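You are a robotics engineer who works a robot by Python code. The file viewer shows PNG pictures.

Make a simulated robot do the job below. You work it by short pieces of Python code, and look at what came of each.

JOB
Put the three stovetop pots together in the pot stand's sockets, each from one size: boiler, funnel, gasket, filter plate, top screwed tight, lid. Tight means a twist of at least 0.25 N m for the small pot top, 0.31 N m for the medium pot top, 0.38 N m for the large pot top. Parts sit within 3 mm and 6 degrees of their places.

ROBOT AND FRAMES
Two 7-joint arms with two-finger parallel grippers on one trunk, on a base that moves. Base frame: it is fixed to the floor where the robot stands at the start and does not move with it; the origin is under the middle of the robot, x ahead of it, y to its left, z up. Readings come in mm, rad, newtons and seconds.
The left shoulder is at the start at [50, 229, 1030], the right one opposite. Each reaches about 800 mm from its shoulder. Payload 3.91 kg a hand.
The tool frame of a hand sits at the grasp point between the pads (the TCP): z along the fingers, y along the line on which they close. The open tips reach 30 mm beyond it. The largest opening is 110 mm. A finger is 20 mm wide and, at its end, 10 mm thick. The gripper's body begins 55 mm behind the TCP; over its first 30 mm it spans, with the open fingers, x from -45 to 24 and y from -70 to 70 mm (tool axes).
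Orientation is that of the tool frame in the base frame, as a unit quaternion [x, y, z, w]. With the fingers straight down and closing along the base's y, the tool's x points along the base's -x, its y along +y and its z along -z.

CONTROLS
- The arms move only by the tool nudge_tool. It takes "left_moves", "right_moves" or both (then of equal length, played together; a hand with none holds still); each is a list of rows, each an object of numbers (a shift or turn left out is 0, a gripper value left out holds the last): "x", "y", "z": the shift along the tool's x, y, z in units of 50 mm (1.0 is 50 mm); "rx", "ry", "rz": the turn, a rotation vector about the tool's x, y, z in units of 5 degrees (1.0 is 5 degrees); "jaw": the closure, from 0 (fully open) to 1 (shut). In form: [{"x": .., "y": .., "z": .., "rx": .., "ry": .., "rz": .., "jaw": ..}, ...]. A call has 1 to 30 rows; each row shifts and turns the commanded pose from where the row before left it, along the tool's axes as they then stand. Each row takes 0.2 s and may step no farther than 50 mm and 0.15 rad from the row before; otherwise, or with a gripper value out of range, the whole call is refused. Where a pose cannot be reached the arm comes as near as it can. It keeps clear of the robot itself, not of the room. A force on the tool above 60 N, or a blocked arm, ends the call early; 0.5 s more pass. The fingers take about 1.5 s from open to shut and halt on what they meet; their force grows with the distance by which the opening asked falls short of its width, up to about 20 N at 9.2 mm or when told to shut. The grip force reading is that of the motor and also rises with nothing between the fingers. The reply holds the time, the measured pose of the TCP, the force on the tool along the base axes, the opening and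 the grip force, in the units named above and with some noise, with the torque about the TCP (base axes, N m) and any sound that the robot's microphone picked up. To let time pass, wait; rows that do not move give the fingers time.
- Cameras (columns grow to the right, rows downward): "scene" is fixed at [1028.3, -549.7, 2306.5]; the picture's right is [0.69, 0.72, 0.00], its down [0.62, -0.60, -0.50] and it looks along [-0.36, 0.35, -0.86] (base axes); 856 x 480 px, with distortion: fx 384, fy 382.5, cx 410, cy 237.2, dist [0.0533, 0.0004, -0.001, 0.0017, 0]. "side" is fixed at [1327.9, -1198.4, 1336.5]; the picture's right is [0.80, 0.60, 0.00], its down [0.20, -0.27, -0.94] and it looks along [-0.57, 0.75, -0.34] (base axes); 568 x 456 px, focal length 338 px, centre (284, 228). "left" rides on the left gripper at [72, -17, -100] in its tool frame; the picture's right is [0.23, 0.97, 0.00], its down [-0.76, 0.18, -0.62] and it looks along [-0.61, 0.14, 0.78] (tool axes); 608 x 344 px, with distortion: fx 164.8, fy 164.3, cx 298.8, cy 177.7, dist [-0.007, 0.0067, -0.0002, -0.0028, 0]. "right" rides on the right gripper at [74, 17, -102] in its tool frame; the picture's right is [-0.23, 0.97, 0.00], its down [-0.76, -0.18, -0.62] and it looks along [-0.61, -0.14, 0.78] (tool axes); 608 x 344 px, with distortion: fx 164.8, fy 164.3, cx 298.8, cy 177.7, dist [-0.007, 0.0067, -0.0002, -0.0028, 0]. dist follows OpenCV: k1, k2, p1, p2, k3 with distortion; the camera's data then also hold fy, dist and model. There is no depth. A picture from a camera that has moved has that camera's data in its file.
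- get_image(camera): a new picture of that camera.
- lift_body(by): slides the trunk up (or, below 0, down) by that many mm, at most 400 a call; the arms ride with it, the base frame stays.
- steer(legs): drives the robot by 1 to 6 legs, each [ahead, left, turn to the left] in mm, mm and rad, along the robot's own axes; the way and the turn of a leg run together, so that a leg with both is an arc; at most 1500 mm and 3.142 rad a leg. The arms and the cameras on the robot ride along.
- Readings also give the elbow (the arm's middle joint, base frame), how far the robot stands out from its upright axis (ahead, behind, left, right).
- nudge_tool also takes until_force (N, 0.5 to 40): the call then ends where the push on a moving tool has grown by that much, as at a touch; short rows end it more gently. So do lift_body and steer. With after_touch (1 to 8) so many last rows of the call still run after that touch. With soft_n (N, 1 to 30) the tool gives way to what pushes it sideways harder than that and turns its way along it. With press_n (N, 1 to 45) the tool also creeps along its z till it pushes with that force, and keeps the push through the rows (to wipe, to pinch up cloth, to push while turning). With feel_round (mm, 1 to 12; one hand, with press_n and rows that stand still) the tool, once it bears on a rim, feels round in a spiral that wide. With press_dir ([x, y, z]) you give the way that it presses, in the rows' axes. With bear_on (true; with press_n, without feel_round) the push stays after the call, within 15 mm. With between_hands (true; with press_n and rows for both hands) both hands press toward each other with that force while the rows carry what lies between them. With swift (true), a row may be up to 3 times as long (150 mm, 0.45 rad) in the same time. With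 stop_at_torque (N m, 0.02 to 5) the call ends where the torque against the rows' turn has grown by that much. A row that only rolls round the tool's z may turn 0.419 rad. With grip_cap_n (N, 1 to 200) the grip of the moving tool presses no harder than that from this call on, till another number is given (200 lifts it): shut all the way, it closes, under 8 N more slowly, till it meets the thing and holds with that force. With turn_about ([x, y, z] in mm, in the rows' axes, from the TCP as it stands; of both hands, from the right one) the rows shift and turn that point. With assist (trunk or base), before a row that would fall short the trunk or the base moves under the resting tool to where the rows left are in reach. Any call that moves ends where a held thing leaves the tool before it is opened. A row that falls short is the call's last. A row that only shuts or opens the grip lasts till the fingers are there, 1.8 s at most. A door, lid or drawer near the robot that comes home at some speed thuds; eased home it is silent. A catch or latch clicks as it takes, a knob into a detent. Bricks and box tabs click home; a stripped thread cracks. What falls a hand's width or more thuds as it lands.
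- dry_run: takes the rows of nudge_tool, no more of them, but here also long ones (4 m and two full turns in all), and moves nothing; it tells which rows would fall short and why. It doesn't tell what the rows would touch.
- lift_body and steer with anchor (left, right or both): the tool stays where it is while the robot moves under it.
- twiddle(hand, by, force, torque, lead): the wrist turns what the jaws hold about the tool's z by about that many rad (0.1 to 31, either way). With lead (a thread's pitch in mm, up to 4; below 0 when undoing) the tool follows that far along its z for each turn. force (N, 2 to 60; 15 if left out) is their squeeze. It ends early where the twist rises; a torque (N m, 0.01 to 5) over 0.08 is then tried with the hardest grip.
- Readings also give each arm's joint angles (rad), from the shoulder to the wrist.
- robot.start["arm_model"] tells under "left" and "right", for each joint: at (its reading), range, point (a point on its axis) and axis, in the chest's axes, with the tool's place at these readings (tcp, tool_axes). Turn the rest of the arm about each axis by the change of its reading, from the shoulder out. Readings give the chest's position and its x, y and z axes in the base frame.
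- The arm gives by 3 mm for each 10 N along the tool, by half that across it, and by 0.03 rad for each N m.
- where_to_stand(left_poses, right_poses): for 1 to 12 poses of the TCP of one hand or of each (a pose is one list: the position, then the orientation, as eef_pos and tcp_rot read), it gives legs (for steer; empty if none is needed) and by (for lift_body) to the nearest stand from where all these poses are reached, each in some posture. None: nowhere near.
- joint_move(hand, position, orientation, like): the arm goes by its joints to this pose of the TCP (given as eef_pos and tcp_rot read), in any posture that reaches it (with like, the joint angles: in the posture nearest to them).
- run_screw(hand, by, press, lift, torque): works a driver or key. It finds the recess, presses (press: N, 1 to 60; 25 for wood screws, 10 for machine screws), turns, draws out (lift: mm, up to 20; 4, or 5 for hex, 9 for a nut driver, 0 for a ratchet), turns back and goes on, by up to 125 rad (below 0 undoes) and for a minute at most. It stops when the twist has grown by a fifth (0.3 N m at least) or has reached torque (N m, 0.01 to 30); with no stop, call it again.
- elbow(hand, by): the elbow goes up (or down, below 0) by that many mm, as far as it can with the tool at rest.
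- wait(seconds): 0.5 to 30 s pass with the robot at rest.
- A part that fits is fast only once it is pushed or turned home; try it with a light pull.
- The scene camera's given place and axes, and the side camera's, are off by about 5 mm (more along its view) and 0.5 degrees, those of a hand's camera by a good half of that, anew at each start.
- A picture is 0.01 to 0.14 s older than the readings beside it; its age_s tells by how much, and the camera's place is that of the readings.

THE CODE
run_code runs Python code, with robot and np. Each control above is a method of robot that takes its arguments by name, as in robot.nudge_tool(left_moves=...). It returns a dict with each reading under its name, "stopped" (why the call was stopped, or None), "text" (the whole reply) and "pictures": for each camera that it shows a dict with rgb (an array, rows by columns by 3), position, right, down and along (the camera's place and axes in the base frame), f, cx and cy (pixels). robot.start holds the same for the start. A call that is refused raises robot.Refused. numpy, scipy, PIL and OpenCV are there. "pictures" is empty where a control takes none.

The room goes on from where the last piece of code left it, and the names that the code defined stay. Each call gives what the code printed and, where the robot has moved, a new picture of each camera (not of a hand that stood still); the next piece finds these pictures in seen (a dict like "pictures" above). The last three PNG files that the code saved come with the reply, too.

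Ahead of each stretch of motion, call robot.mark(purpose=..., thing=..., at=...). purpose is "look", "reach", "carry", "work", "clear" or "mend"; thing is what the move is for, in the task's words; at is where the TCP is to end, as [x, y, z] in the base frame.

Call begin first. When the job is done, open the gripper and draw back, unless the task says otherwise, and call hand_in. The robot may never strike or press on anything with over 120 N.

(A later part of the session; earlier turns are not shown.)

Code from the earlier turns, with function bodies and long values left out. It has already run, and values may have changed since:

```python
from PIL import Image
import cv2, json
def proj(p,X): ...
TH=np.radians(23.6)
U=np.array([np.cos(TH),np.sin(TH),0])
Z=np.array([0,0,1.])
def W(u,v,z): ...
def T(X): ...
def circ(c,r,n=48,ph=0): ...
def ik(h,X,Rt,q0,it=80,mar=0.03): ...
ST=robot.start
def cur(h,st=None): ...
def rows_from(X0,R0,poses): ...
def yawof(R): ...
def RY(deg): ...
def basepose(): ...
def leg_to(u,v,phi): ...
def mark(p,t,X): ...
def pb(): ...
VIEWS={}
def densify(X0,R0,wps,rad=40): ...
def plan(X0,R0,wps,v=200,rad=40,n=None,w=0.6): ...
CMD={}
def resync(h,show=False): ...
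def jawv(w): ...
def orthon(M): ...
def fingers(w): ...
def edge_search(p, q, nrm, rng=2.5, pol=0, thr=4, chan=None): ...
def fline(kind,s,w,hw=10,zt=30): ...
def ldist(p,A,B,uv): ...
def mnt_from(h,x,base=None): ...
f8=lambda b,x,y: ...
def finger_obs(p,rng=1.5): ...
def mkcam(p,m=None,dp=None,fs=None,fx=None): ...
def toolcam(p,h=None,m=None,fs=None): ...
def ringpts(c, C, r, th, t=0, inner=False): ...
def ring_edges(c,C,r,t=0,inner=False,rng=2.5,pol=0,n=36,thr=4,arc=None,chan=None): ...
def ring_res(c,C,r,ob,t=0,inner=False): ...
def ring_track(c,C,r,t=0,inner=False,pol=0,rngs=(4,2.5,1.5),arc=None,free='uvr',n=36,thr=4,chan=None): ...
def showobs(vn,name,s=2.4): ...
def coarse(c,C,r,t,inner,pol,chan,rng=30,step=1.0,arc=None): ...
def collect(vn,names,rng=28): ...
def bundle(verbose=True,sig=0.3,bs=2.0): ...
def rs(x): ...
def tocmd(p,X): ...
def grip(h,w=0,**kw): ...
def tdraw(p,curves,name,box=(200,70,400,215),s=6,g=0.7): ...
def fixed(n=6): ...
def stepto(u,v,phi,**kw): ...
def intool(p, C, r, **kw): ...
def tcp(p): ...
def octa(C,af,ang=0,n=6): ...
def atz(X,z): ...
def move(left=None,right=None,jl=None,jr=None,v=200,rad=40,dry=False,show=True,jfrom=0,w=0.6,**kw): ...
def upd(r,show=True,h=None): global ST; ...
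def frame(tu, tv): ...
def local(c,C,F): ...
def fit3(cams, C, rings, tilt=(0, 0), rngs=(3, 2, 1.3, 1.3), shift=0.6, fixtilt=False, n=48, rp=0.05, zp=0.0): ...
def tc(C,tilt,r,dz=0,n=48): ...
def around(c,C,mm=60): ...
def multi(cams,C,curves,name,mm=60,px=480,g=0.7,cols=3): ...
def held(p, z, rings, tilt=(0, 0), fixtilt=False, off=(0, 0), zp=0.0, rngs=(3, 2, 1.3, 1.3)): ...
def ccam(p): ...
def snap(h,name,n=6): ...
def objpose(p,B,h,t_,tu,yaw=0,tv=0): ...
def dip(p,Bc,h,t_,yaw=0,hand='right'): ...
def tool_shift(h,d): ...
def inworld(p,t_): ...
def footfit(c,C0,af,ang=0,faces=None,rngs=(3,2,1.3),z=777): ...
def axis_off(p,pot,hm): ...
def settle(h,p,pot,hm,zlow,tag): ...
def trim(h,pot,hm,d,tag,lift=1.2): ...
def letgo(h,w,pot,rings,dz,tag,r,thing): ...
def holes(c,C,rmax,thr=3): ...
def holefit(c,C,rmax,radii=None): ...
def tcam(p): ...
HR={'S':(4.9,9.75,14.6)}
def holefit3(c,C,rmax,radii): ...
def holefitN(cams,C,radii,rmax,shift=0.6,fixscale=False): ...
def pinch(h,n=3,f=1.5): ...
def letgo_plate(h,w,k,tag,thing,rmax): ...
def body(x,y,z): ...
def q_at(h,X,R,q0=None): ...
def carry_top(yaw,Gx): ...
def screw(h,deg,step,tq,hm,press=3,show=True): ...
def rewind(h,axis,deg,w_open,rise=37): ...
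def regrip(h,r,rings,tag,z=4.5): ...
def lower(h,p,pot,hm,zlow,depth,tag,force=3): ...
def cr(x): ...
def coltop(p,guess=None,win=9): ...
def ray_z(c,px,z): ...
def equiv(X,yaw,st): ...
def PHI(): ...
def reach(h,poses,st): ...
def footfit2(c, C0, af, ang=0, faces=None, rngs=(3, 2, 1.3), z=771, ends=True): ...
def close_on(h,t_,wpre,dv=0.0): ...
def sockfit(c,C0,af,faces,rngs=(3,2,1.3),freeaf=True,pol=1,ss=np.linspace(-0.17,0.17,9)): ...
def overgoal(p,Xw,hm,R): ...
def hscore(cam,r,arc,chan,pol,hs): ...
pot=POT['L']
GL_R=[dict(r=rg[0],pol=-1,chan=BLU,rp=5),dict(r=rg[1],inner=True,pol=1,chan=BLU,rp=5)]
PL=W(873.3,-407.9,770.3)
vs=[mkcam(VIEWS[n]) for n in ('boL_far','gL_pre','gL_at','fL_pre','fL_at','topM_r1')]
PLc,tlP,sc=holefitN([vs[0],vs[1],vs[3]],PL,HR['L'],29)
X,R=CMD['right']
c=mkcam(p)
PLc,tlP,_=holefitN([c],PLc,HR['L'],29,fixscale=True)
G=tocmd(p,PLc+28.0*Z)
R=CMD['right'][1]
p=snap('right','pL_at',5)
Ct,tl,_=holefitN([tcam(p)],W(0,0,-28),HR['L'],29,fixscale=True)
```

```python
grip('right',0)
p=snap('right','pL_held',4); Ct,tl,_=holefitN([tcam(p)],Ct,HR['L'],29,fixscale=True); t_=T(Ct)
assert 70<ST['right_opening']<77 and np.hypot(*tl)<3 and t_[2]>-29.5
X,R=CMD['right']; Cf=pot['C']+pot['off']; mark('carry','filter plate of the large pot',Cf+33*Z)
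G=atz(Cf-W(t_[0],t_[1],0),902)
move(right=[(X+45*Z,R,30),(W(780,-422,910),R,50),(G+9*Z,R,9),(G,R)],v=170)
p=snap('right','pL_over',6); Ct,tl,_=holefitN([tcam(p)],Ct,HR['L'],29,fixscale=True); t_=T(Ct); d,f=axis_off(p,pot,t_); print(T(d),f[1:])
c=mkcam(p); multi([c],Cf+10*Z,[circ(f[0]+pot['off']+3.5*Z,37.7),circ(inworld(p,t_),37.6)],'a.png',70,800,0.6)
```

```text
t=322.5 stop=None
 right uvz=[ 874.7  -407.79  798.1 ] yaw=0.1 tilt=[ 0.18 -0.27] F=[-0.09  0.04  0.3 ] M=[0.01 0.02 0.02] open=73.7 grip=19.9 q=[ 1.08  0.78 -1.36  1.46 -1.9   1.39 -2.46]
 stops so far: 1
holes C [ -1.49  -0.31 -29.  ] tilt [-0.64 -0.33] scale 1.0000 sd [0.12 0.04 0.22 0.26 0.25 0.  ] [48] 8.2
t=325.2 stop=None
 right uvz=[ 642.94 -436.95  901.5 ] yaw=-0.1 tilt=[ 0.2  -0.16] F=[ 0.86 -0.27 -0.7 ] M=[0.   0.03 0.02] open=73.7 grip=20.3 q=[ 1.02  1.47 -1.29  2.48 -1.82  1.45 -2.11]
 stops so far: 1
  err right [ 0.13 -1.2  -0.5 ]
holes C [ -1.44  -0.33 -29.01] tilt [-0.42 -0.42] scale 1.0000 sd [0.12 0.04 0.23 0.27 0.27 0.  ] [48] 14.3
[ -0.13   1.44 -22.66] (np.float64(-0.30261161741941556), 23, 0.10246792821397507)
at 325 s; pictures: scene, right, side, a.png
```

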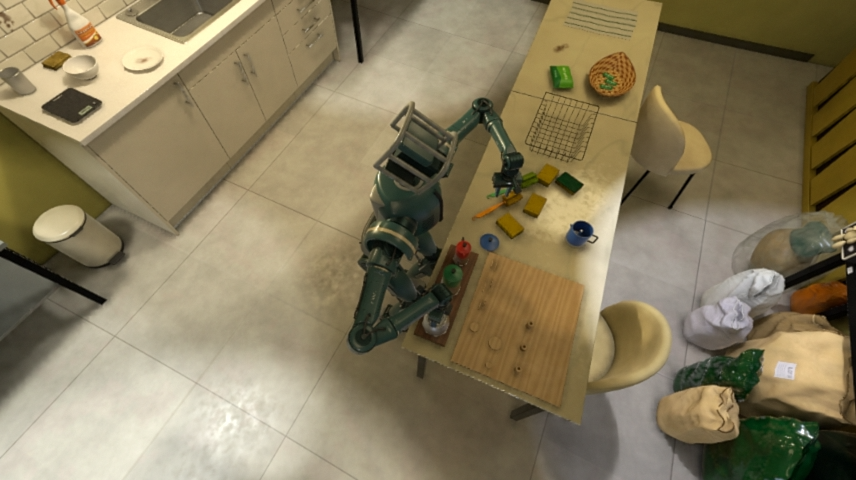

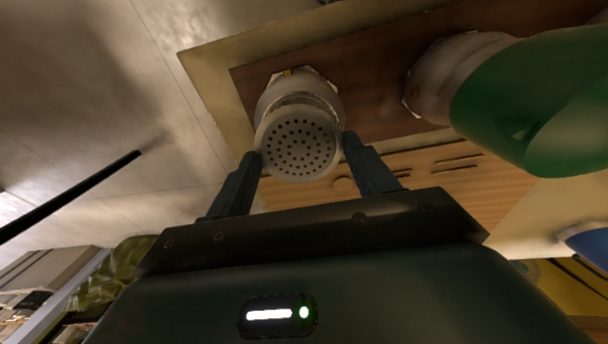

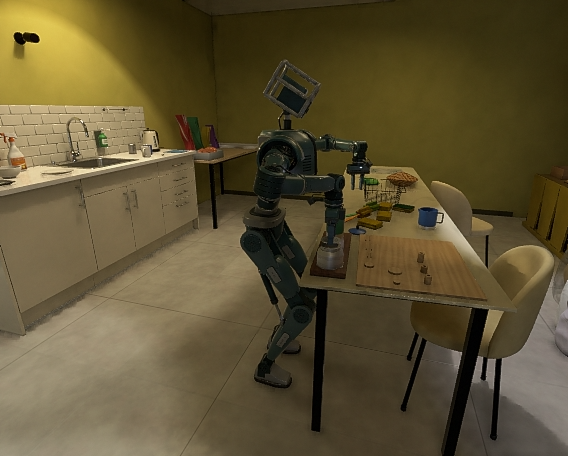

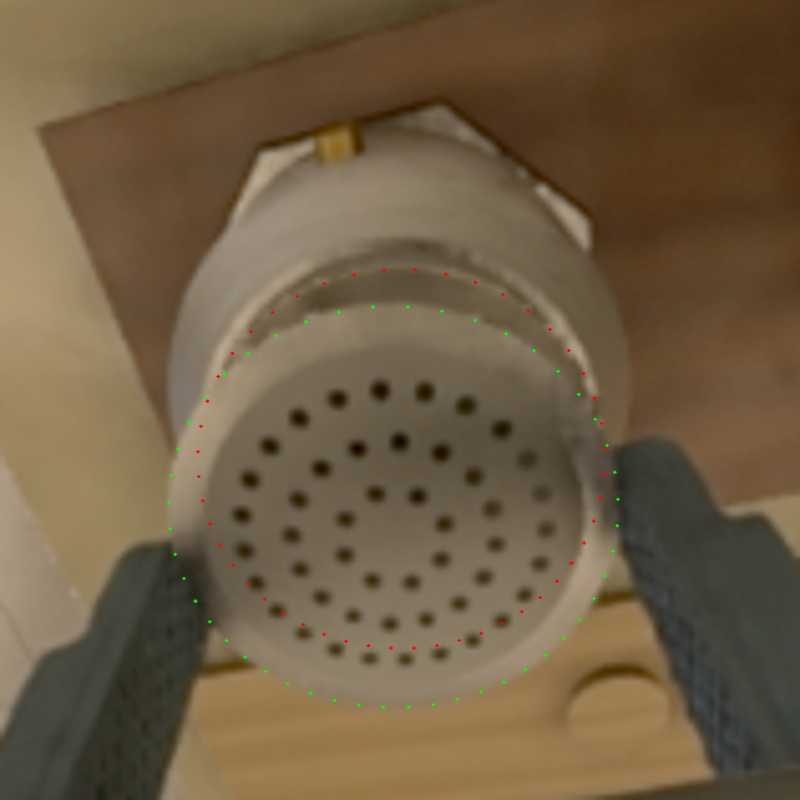

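```python
HP=np.array([-1.45,-0.3,-29.0])
d=settle('right',p,pot,HP,888.5,'pL_set')
```

```text
off [ -0.12   1.41 -22.67] (np.float64(-0.30261161741941556), 23, 0.10246792821397507)
off [-0.35 -0.45 -7.82] (np.float64(-0.03735303957630307), 23, 0.1281100329277785)
t=327.6 stop=stopped in row 4 (right hand): the force on the tool changed by as much as was asked; the commanded pose now lies on the row's line, as far along as the tool got
 right uvz=[ 642.08 -436.68  885.  ] yaw=-0.1 tilt=[ 0.2  -0.16] F=[-0.44 -0.25 -0.7 ] M=[-0.01  0.   -0.04] open=73.7 grip=19.8 q=[ 0.98  1.45 -1.32  2.46 -1.89  1.42 -2.11]
 stops so far: 1
  cmd [ 642.41 -434.69  884.99]
off [ 0.13  0.89 -6.12] (np.float64(-0.16620358842938723), 23, 0.1204928586968971)
at 328 s; pictures: scene, right, side
```

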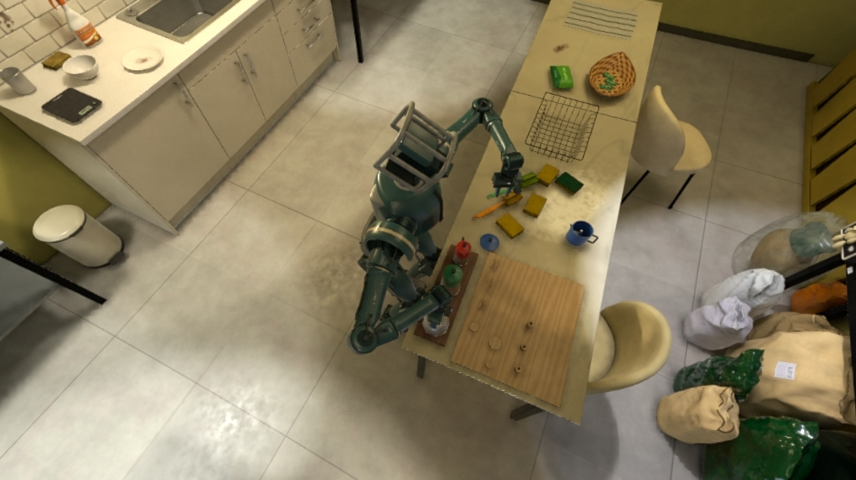

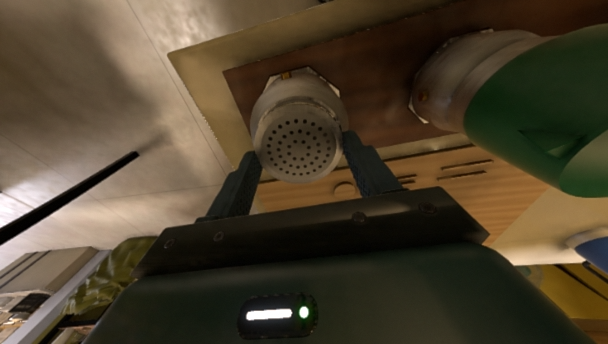

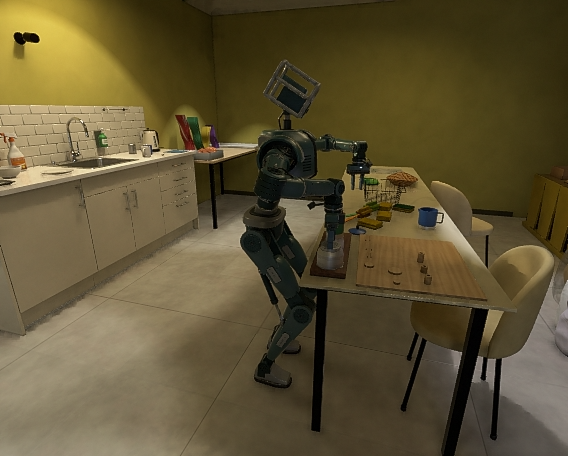

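```python
d=trim('right',pot,HP,np.array([0.1,0.5]),'pL_trim',lift=0.7)
```

```text
off [ 0.63 -0.25 -6.42] (np.float64(-0.033876372889289824), 23, 0.09340434607655951) [ 643.02 -435.02  885.3 ] [ 0.36 -0.92  0.9 ]
at 328 s; pictures: scene, side
```

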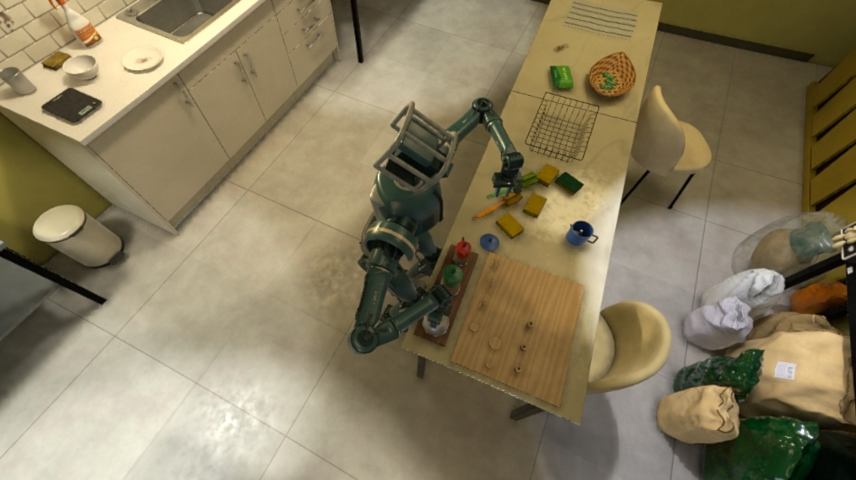

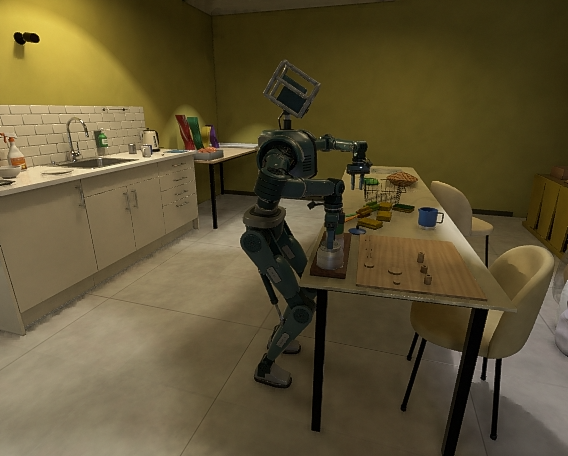

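```python
CPL=letgo_plate('right',87,'L','pL_free','filter plate of the large pot',29)
```

```text
t=329.0 stop=None
 right uvz=[ 643.02 -435.02  885.4 ] yaw=-0.1 tilt=[ 0.18 -0.27] F=[ 0.42 -0.29  0.5 ] M=[ 0.05 -0.01  0.01] open=87.5 grip=0.1 q=[ 0.98  1.45 -1.32  2.47 -1.88  1.42 -2.11]
 stops so far: 1
holes C [ 641.42 -435.67  854.59] tilt [-0.39 -0.03] scale 1.0000 sd [0.12 0.04 0.24 0.27 0.27 0.  ] [48] 10.4
plate - axis [-0.57  0.16  3.59]
at 329 s; pictures: scene, right, side, b.png
```

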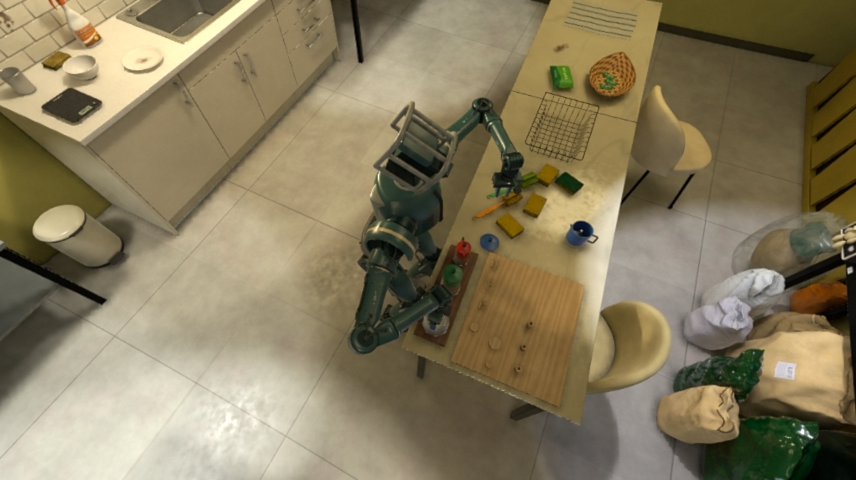

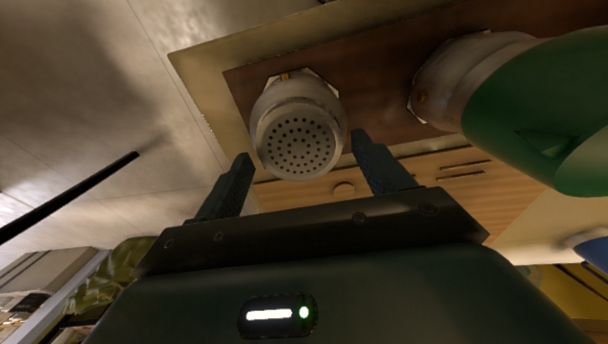

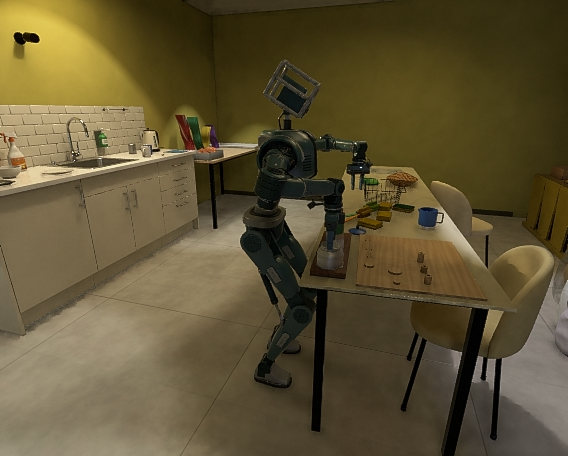

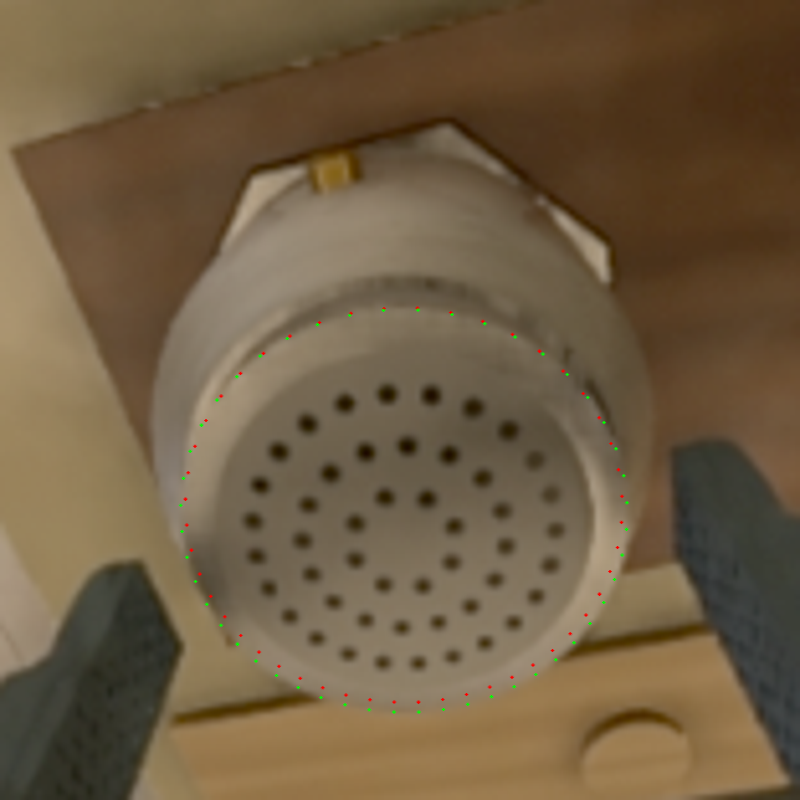

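```python
vsP=[mkcam(VIEWS[n]) for n in ('pL_pre','pL_at','gL_pre','gL_at','boL_far','fL_pre')]
C_,tl_,sc2=holefitN(vsP,PLc,HR['L'],29,shift=0.7)
Cr_,_,rP=fit3(vsP,C_,[dict(r=37.6,pol=-1,chan=(-0.3,0.2,0.9),t=1.5,rp=0.05,thr=2.5)],fixtilt=True,shift=0.7)
print('scale',sc2,'r',rP)
q=VIEWS['pL_free']; c=mkcam(q); f=footfit(c,pot['C'],pot['af']); Cf=f[0]+pot['off']
for s_ in (1.0,sc2,1.008):
    C,tl,_=holefitN([c],Cf+4.5*Z,HR['L']*s_,29,fixscale=True); print(s_,'plate - axis',T(C-Cf))
qg=VIEWS['gL_free']; cg=mkcam(qg); fg=footfit(cg,pot['C'],pot['af']); Cfg=fg[0]+pot['off']
def polar(c,C,z,r0,r1,name=None):
    th=TH+np.radians(np.linspace(-180,180,900)); rr=np.linspace(r0,r1,int((r1-r0)*14))
    P_=atz(C,z)+rr[:,None,None]*np.stack([np.cos(th),np.sin(th),0*th],-1)[None]
    q=(proj(c,P_)-.5).astype(np.float32); im=cv2.remap((255*(c['rgb']/255.)**0.6).astype(np.uint8),q[...,0],q[...,1],cv2.INTER_CUBIC)
    im[int((37.7-r0)*14),::10]=(255,0,0); return im
Image.fromarray(np.vstack([polar(cg,Cfg,Cfg[2]+3.3,26,46),polar(c,Cf,Cf[2]+4.8,26,46)])).resize((1500,933)).save('a.png')
```

```text
holes C [ 873.23 -408.78  769.58] tilt [ 0.07 -0.02] scale 1.0027 sd [0.17 0.05 0.35 0.06 0.06 0.  ] [48, 48, 48, 48, 48, 48] 93.6
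C [ 872.91 -408.72  770.26] tilt [ 0. -0.] r [37.53] sd [0.21 0.11 0.43 0.01 0.01 0.09] [(0, 0, 48, 0.09), (1, 0, 48, 0.15), (2, 0, 48, 0.17), (3, 0, 48, 0.25), (4, 0, 48, 0.13), (5, 0, 34, 0.09)]
scale 1.0027377725112974 r [37.53]
holes C [ 641.42 -435.67  854.59] tilt [-0.39 -0.03] scale 1.0000 sd [0.12 0.04 0.24 0.27 0.27 0.  ] [48] 10.4
1.0 plate - axis [-0.57  0.16  3.59]
holes C [ 641.61 -435.71  854.24] tilt [-0.39 -0.03] scale 1.0000 sd [0.12 0.04 0.24 0.27 0.27 0.  ] [48] 10.5
1.0027377725112974 plate - axis [-0.38  0.12  3.24]
holes C [ 641.97 -435.8   853.56] tilt [-0.39 -0.03] scale 1.0000 sd [0.12 0.04 0.24 0.27 0.27 0.  ] [48] 10.6
1.008 plate - axis [-0.02  0.03  2.56]
at 329 s; pictures: a.png
```

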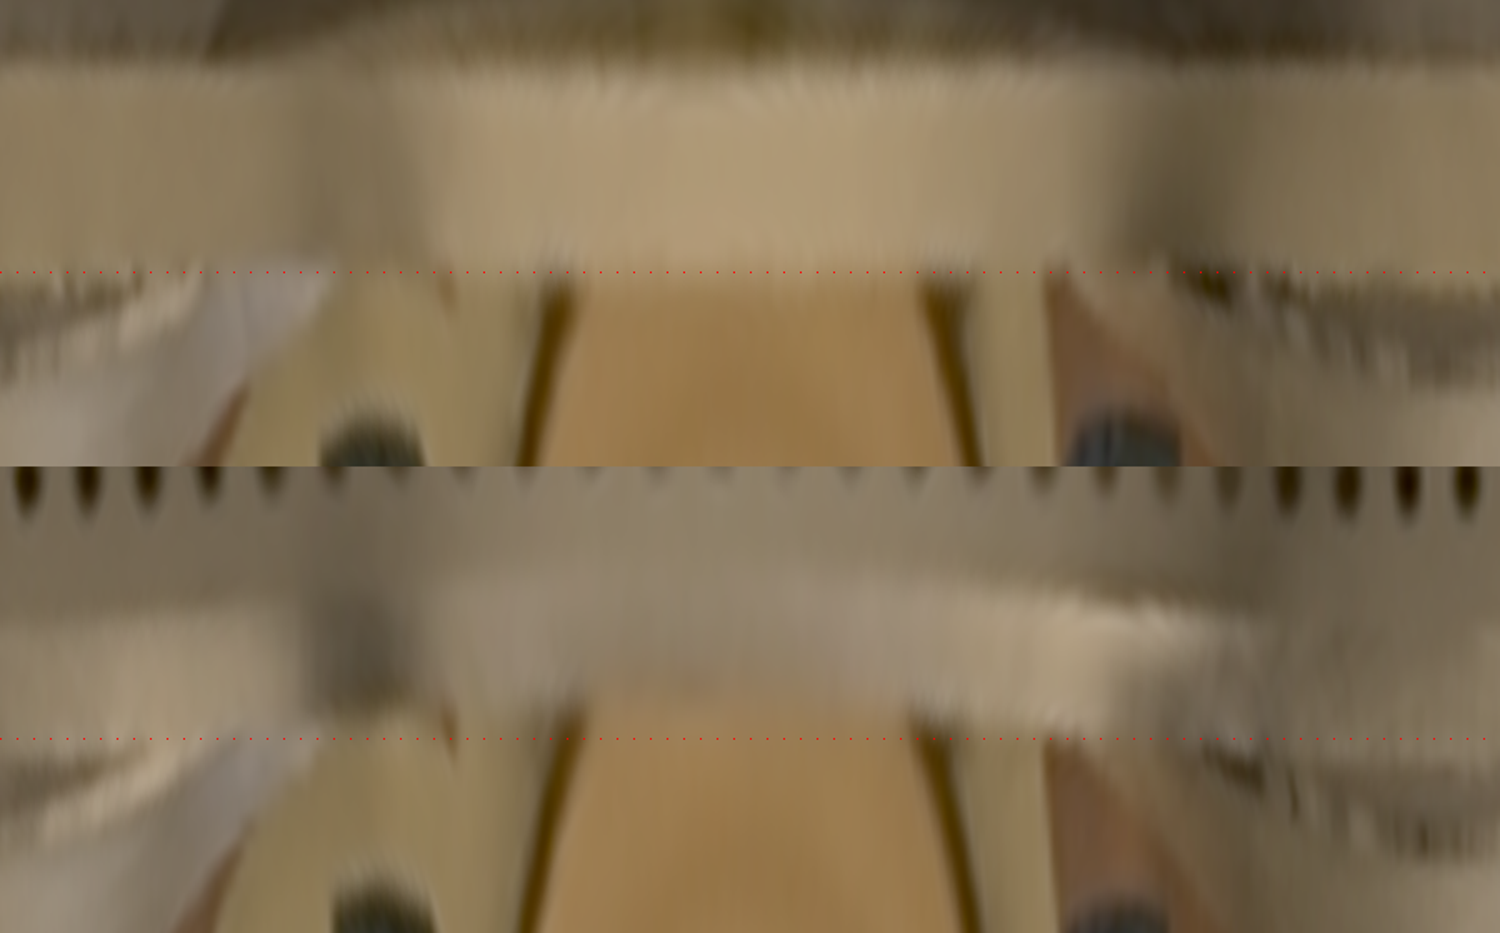

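```python
X,R=CMD['right']; CT=W(1088,184,848)
mark('clear','filter plate of the large pot',W(655,-540,945))
move(right=[(X+30*Z,R,22),(W(655,-540,945),R)],left=[(W(890,172,955),RY(150))],jl=110,v=170,w=0.6)
mark('reach','top of the large pot',CT+4*Z)
r=stepto(373.5,-145,-28,anchor='left'); CMD['right']=cur('right'); CMD['left']=cur('left')
s,d=fixed(6); cs,cd=mkcam(s),mkcam(d); p=snap('left','topL_far',6)
multi([cs,cd],CT-30*Z,[circ(CT,45),circ(atz(CT,750),40)],'a.png',120,600,0.7)
```

```text
t=330.9 stop=None
 left uvz=[892.16 171.46 955.  ] yaw=150.0 tilt=[-0.26  0.  ] F=[-0.29 -0.42 -1.  ] M=[0.   0.01 0.  ] open=110.1 grip=0.0 q=[ 1.51  0.91 -1.51  1.48 -1.61  1.59  0.04]
 right uvz=[ 654.92 -541.16  945.  ] yaw=-0.1 tilt=[ 0.18 -0.27] F=[ 0.49  0.11 -0.1 ] M=[ 0.02 -0.03 -0.01] open=87.5 grip=0.0 q=[ 1.07  1.76 -1.19  2.3  -1.59  1.42 -2.58]
 stops so far: 1
  err left [ 2.16 -0.54  0.  ]
  err right [-0.08 -1.16  0.  ]
t=335.4 stop=None
 left uvz=[892.36 171.16 954.9 ] yaw=149.5 tilt=[-0.   -0.26] F=[ 1.08 -0.03 -0.1 ] M=[ 0.   -0.02  0.02] open=110.1 grip=0.1 q=[ 1.41  1.77 -1.46  1.88 -1.55  1.51  0.07]
 right uvz=[ 435.56 -627.13  946.  ] yaw=-28.2 tilt=[ 0.11 -0.31] F=[ 0.04  0.09 -0.8 ] M=[-0.   -0.01  0.02] open=87.5 grip=0.0 q=[ 1.07  1.76 -1.19  2.31 -1.59  1.42 -2.57]
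 stops so far: 1
base [ 373.4  -144.69 1154.  ] -28.183662361046586
  err left [ 2.36 -0.84 -0.1 ] -0.48
  err right [-219.44  -87.13    1.  ] -28.19
at 335 s; pictures: scene, right, left, side, a.png
```

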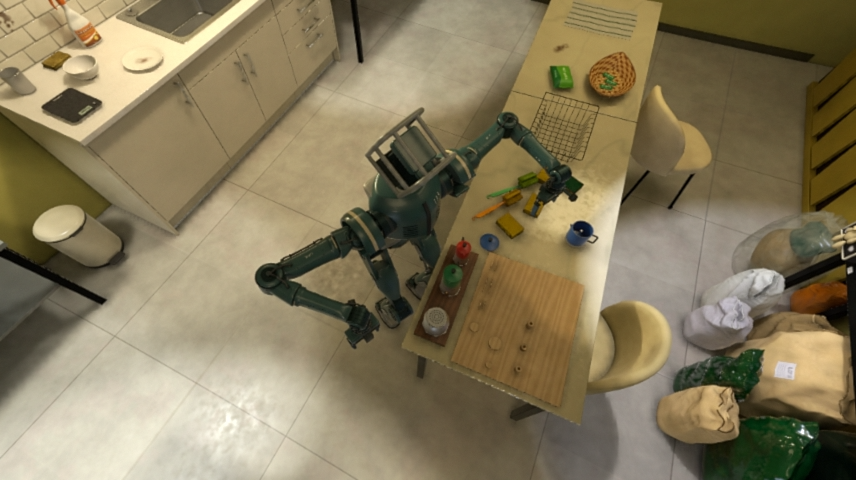

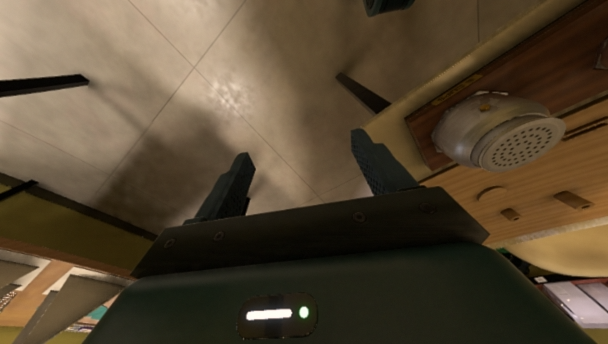

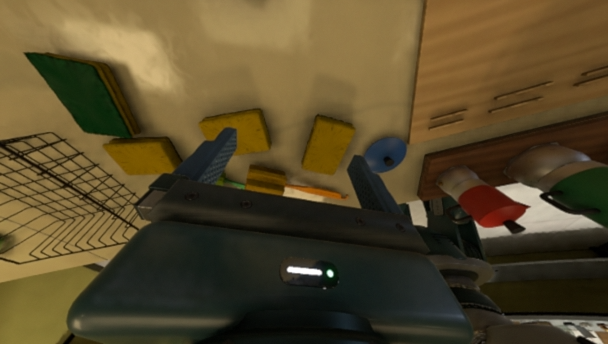

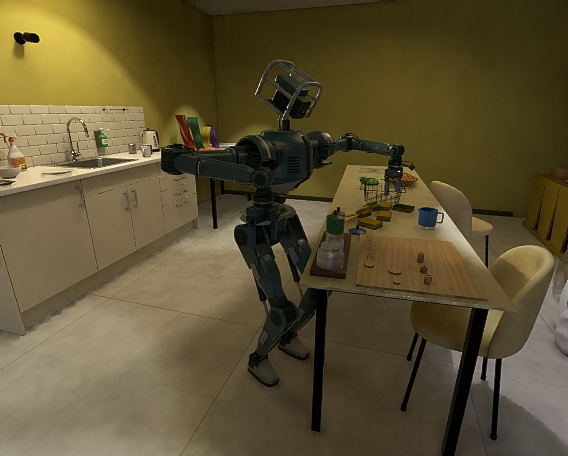

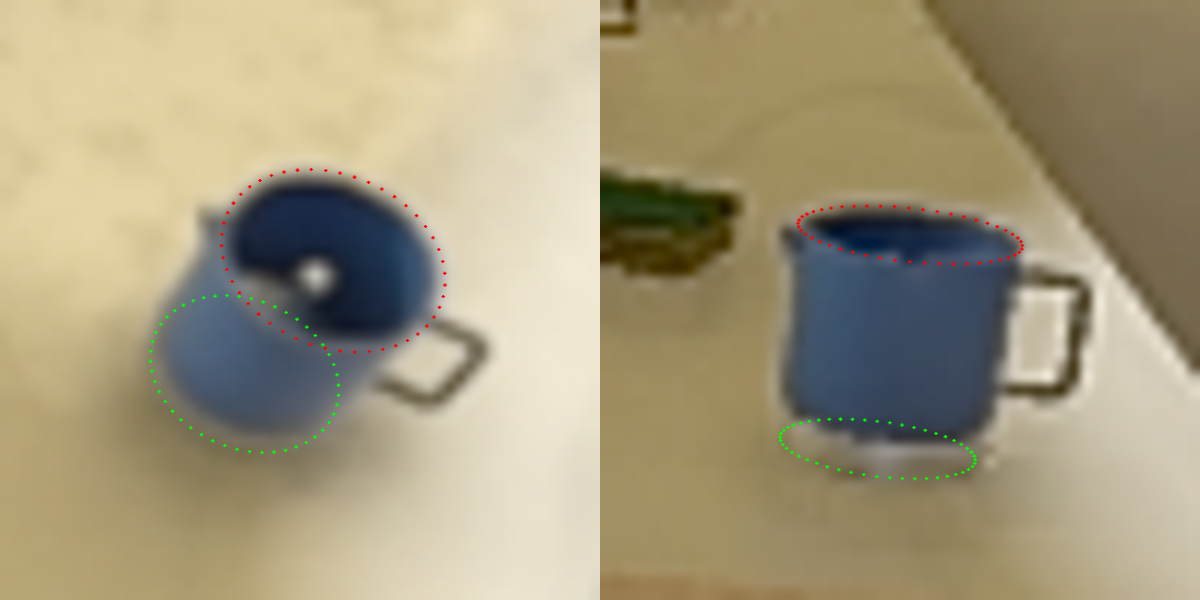

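```python
R=RY(178)
move(left=[(W(1070,183,915),RY(175),25),(CT+47*Z-2*U,R)],v=180)
p=snap('left','topL_pre',6); c=mkcam(p)
TL_R=[dict(r=45,pol=1,chan=(1,0,-0.3),rp=0.05)]
C,tl,rr=fit3([c],CT,TL_R,fixtilt=True,zp=3,rngs=(5,3,1.5,1.3))
multi([c],CT-20*Z,[circ(C,rr[0]),C[None]+np.outer(np.linspace(-97,0,12),Z)],'a.png',90,900,0.6)
```

```text
t=337.5 stop=None
 left uvz=[1084.88  185.7   894.5 ] yaw=178.1 tilt=[-0.25 -0.06] F=[-0.7  -0.35  0.3 ] M=[0.02 0.   0.  ] open=110.1 grip=0.0 q=[ 1.34  1.1  -1.43  0.73 -1.59  1.46  0.07]
 stops so far: 1
  err left [-1.12  1.7  -0.5 ]
C [1087.48  185.79  848.  ] tilt [0. 0.] r [44.35] sd [0.2  0.16 0.33 0.01 0.01 0.13] [(0, 0, 44, 0.08)]
at 337 s; pictures: scene, left, side, a.png
```

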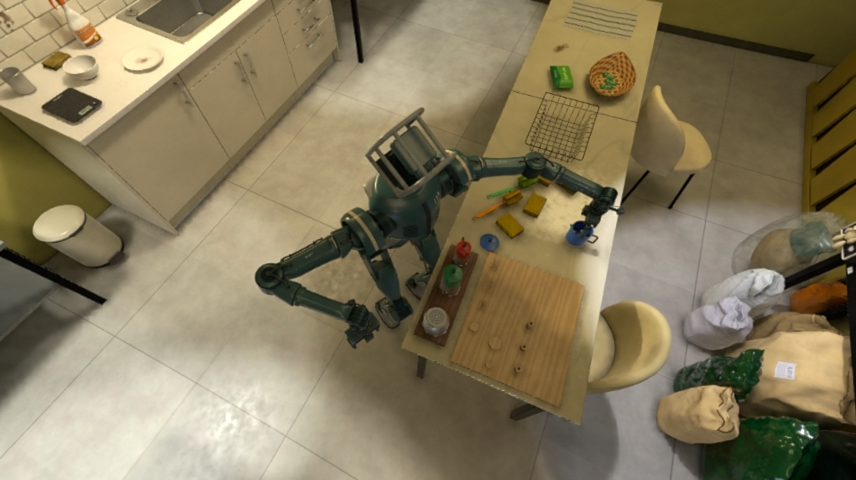

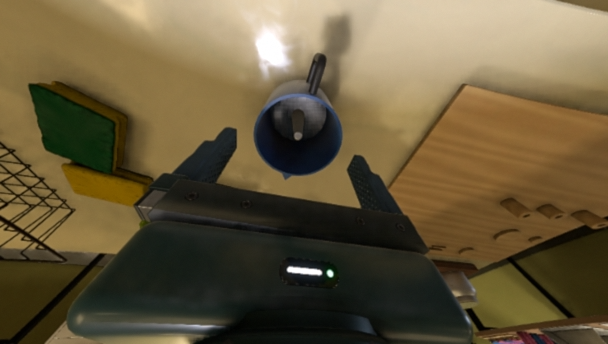

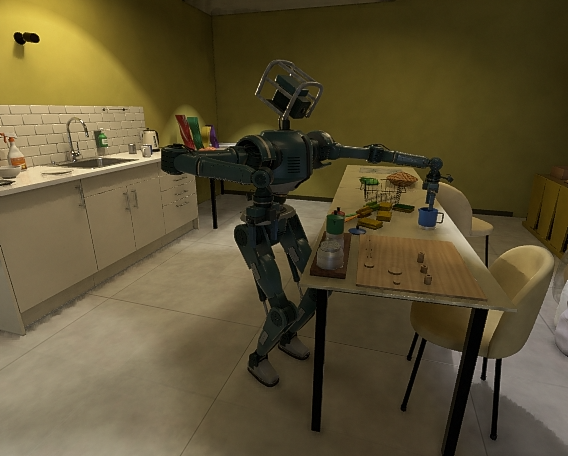

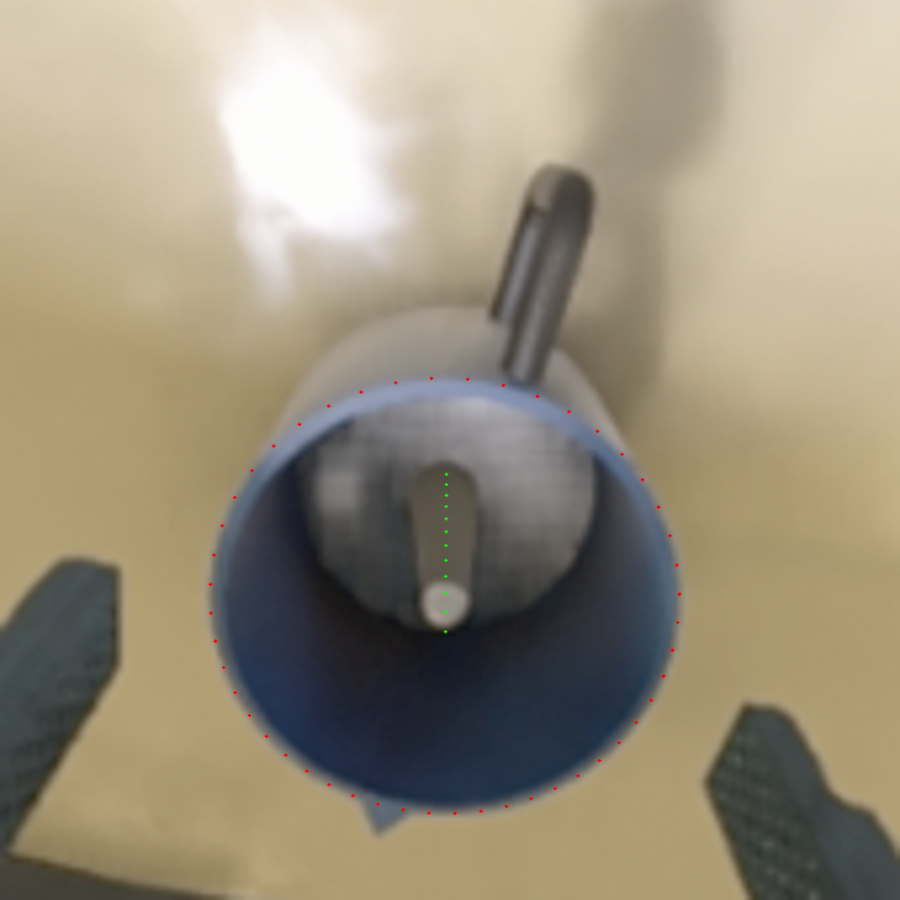

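```python
TL_R=[dict(r=45,pol=1,chan=(1,0,-0.3),rp=10)]
CT,tl,rr=fit3([c],C,TL_R,fixtilt=True)
h_=ray_z(c,np.array([319.5,58.5]),CT[2]-10)-T(CT)[:2]; print('handle',np.degrees(np.arctan2(h_[1],h_[0])),np.hypot(*h_))
G=tocmd(p,CT+4*Z)
move(left=[(G+22*Z,R,10),(G,R)],v=80)
p=snap('left','topL_at',5); t_,tl,rr,ct=held(p,4,TL_R,fixtilt=True)
multi([ct],W(*t_)-10*Z,[circ(W(*t_),45)],'a.png',80,800,0.6)
```

```text
C [1086.38  185.58  845.73] tilt [0. 0.] r [45.] sd [0.24 0.18 0.47 0.01 0.01 0.1 ] [(0, 0, 44, 0.08)]
handle -3.118487857262733 71.24240151263163
t=338.8 stop=None
 left uvz=[1088.26  183.68  850.8 ] yaw=178.0 tilt=[-0.25 -0.06] F=[ 0.35 -0.7  -0.4 ] M=[ 0.01 -0.01  0.  ] open=110.1 grip=0.0 q=[ 1.25  1.03 -1.42  0.61 -1.56  1.37  0.02]
 stops so far: 1
  err left [0.78 0.65 0.4 ]
C [ 2.03 -0.54 -4.09] tilt [-0. -0.] r [45.] sd [0.21 0.17 0.37 0.01 0.01 0.1 ] [(0, 0, 33, 0.16)]
at 339 s; pictures: scene, left, side, a.png
```

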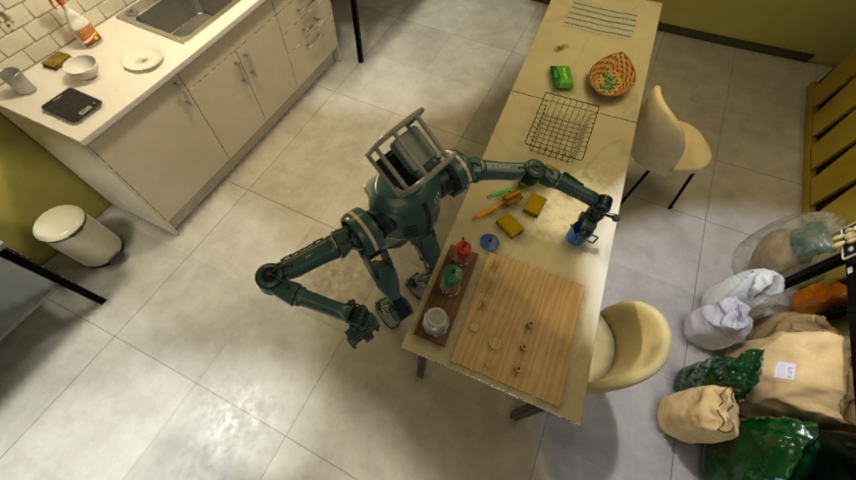

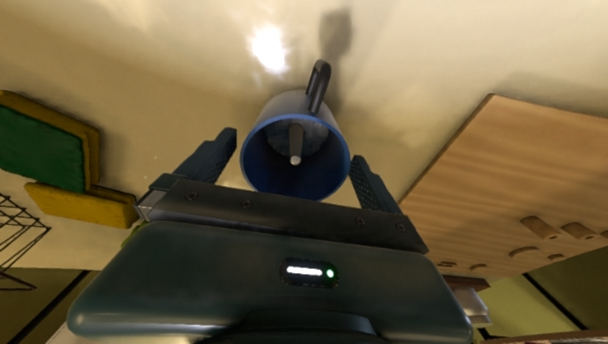

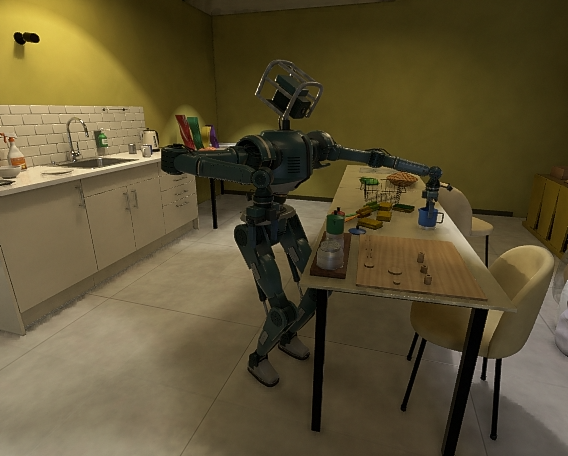

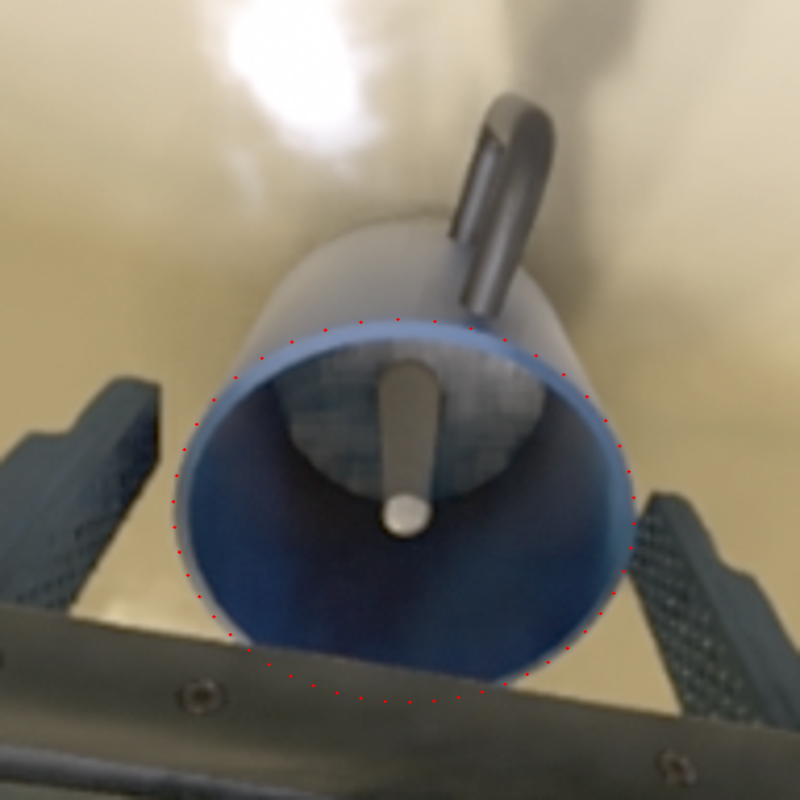

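```python
print(ray_z(ct,coltop(p,(295,160))[0],t_[2]-14.2))
close_on('left',t_,99)
p=snap('left','topL_held',5); t_,tl,rr,ct=held(p,4,TL_R,fixtilt=True,rngs=(2,1.3,1.3))
IN_L=[dict(r=42.5,inner=True,pol=1,chan=(0.2,0.3,0.5),rp=10)]
t2,tl,rr,ct=held(p,-t_[2],IN_L,fixtilt=True,off=t_[:2],rngs=(1.5,1.3,1.3))
px,_=coltop(p,(295,160)); print(px,ray_z(ct,px,t_[2]-14.2),ray_z(ct,px,t2[2]-14.2))
multi([ct],W(*t_)-10*Z,[circ(W(*t_),45),circ(W(*t2),42.5)],'a.png',80,800,0.6)
```

```text
[ 2.68 -0.64]
t=340.0 stop=None
 left uvz=[1086.42  182.73  850.7 ] yaw=178.1 tilt=[-0.25 -0.06] F=[ 0.2  -1.29  1.1 ] M=[-0.12  0.01 -0.02] open=89.6 grip=20.3 q=[ 1.25  1.04 -1.42  0.63 -1.56  1.37  0.03]
 stops so far: 1
C [ 0.54 -0.2  -3.7 ] tilt [-0. -0.] r [45.] sd [0.22 0.19 0.41 0.01 0.01 0.1 ] [(0, 0, 27, 0.26)]
C [ 1.24  0.17 -4.01] tilt [0. 0.] r [42.5] sd [0.23 0.15 0.42 0.01 0.01 0.1 ] [(0, 0, 27, 0.07)]
[296.21 159.51] [ 1.3 -0.1] [ 1.5  -0.06]
at 340 s; pictures: scene, left, side, a.png
```

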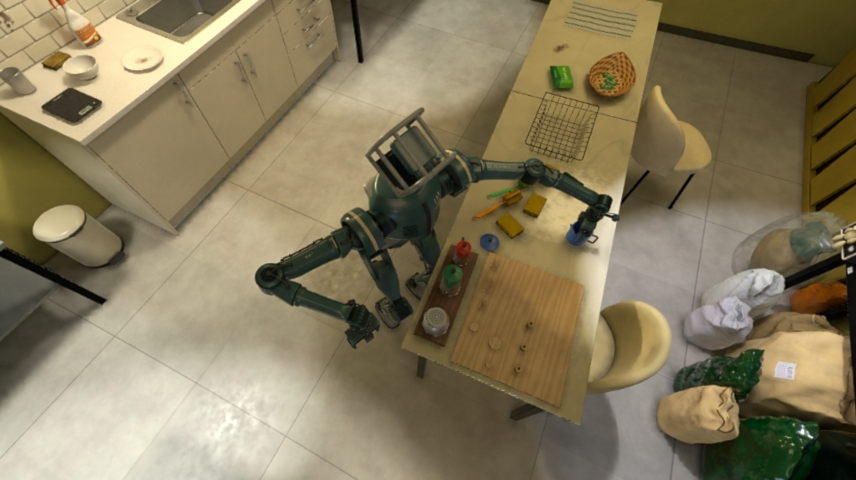

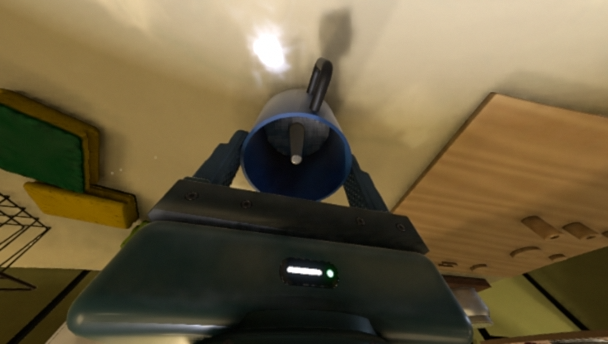

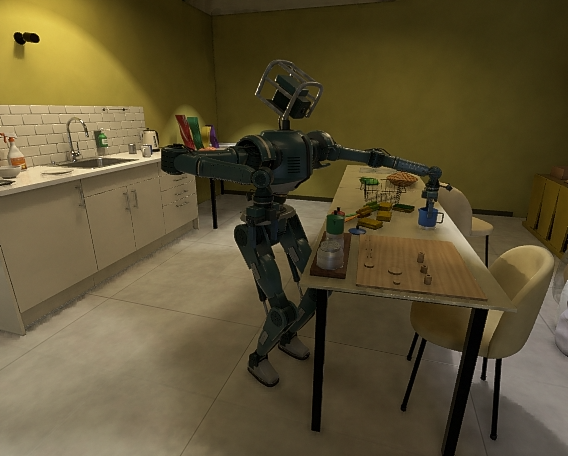

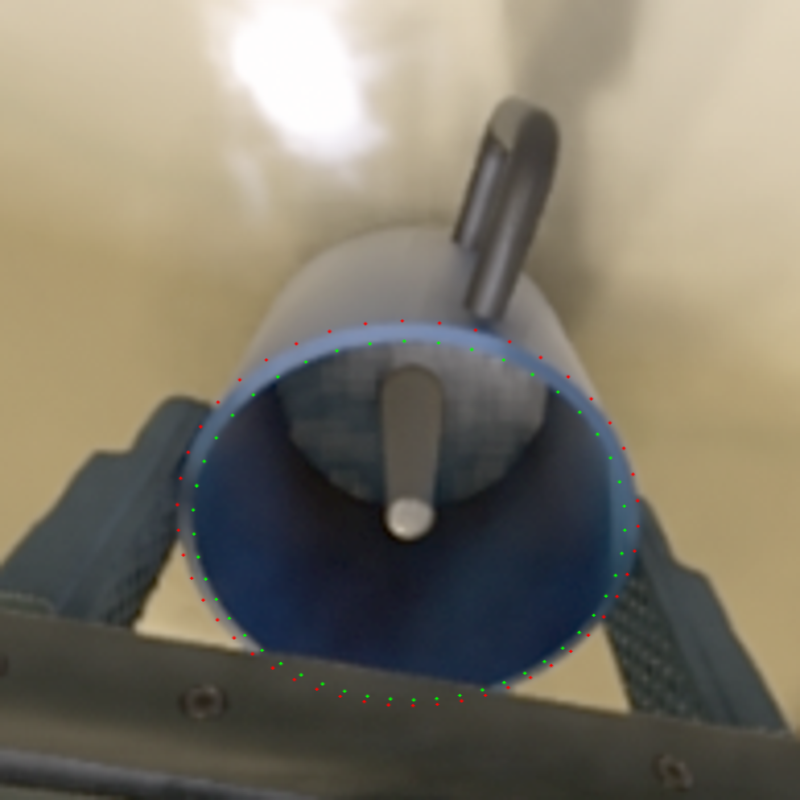

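```python
HT=np.array([0.9,0.0,-99.7]); X,R=CMD['left']; AXL=W(641.3,-436.0,0)
def wpsL(yw): return [(X+60*Z,R,45),(W(930,-60,975),RY(195),120),(W(765,-405,978),RY(yw-8),70),(atz(AXL,978),RY(yw),10),(atz(AXL,968),RY(yw))]
for yw in (225,230,235,240,245):
    ps=[(w[0],w[1]) for w in wpsL(yw)]; rows=rows_from(X,R,ps)+[{'z':16/50},{'rz':-6/5}]
    print(yw,robot.dry_run(left_moves=rows)['text'][:160])
pr=snap('right','pL_side',8); c=mkcam(pr)
try:
    f=footfit(c,pot['C'],pot['af']); C,tl,_=holefitN([c],CPL,HR['L'],29,fixscale=True); print(T(f[0]),f[1:],T(C-f[0]))
    multi([c],CPL-25*Z,[circ(atz(CPL,855.5),37.5),octa(f[0],100.3,f[1])],'a.png',75,900,0.6)
except Exception as e: print(e)
```

```text
225 every row is in reach
230 every row is in reach
235 every row is in reach
240 every row is in reach
245 every row is in reach
holes C [ 640.96 -437.45  855.53] tilt [0.22 0.2 ] scale 1.0000 sd [0.36 0.47 0.38 0.1  0.09 0.  ] [48] 12.8
[ 640.8  -439.39  777.  ] (np.float64(-0.0472702422115206), 27, 0.14713597199419226) [ 0.16  1.94 78.53]
at 340 s; pictures: scene, side, a.png
```

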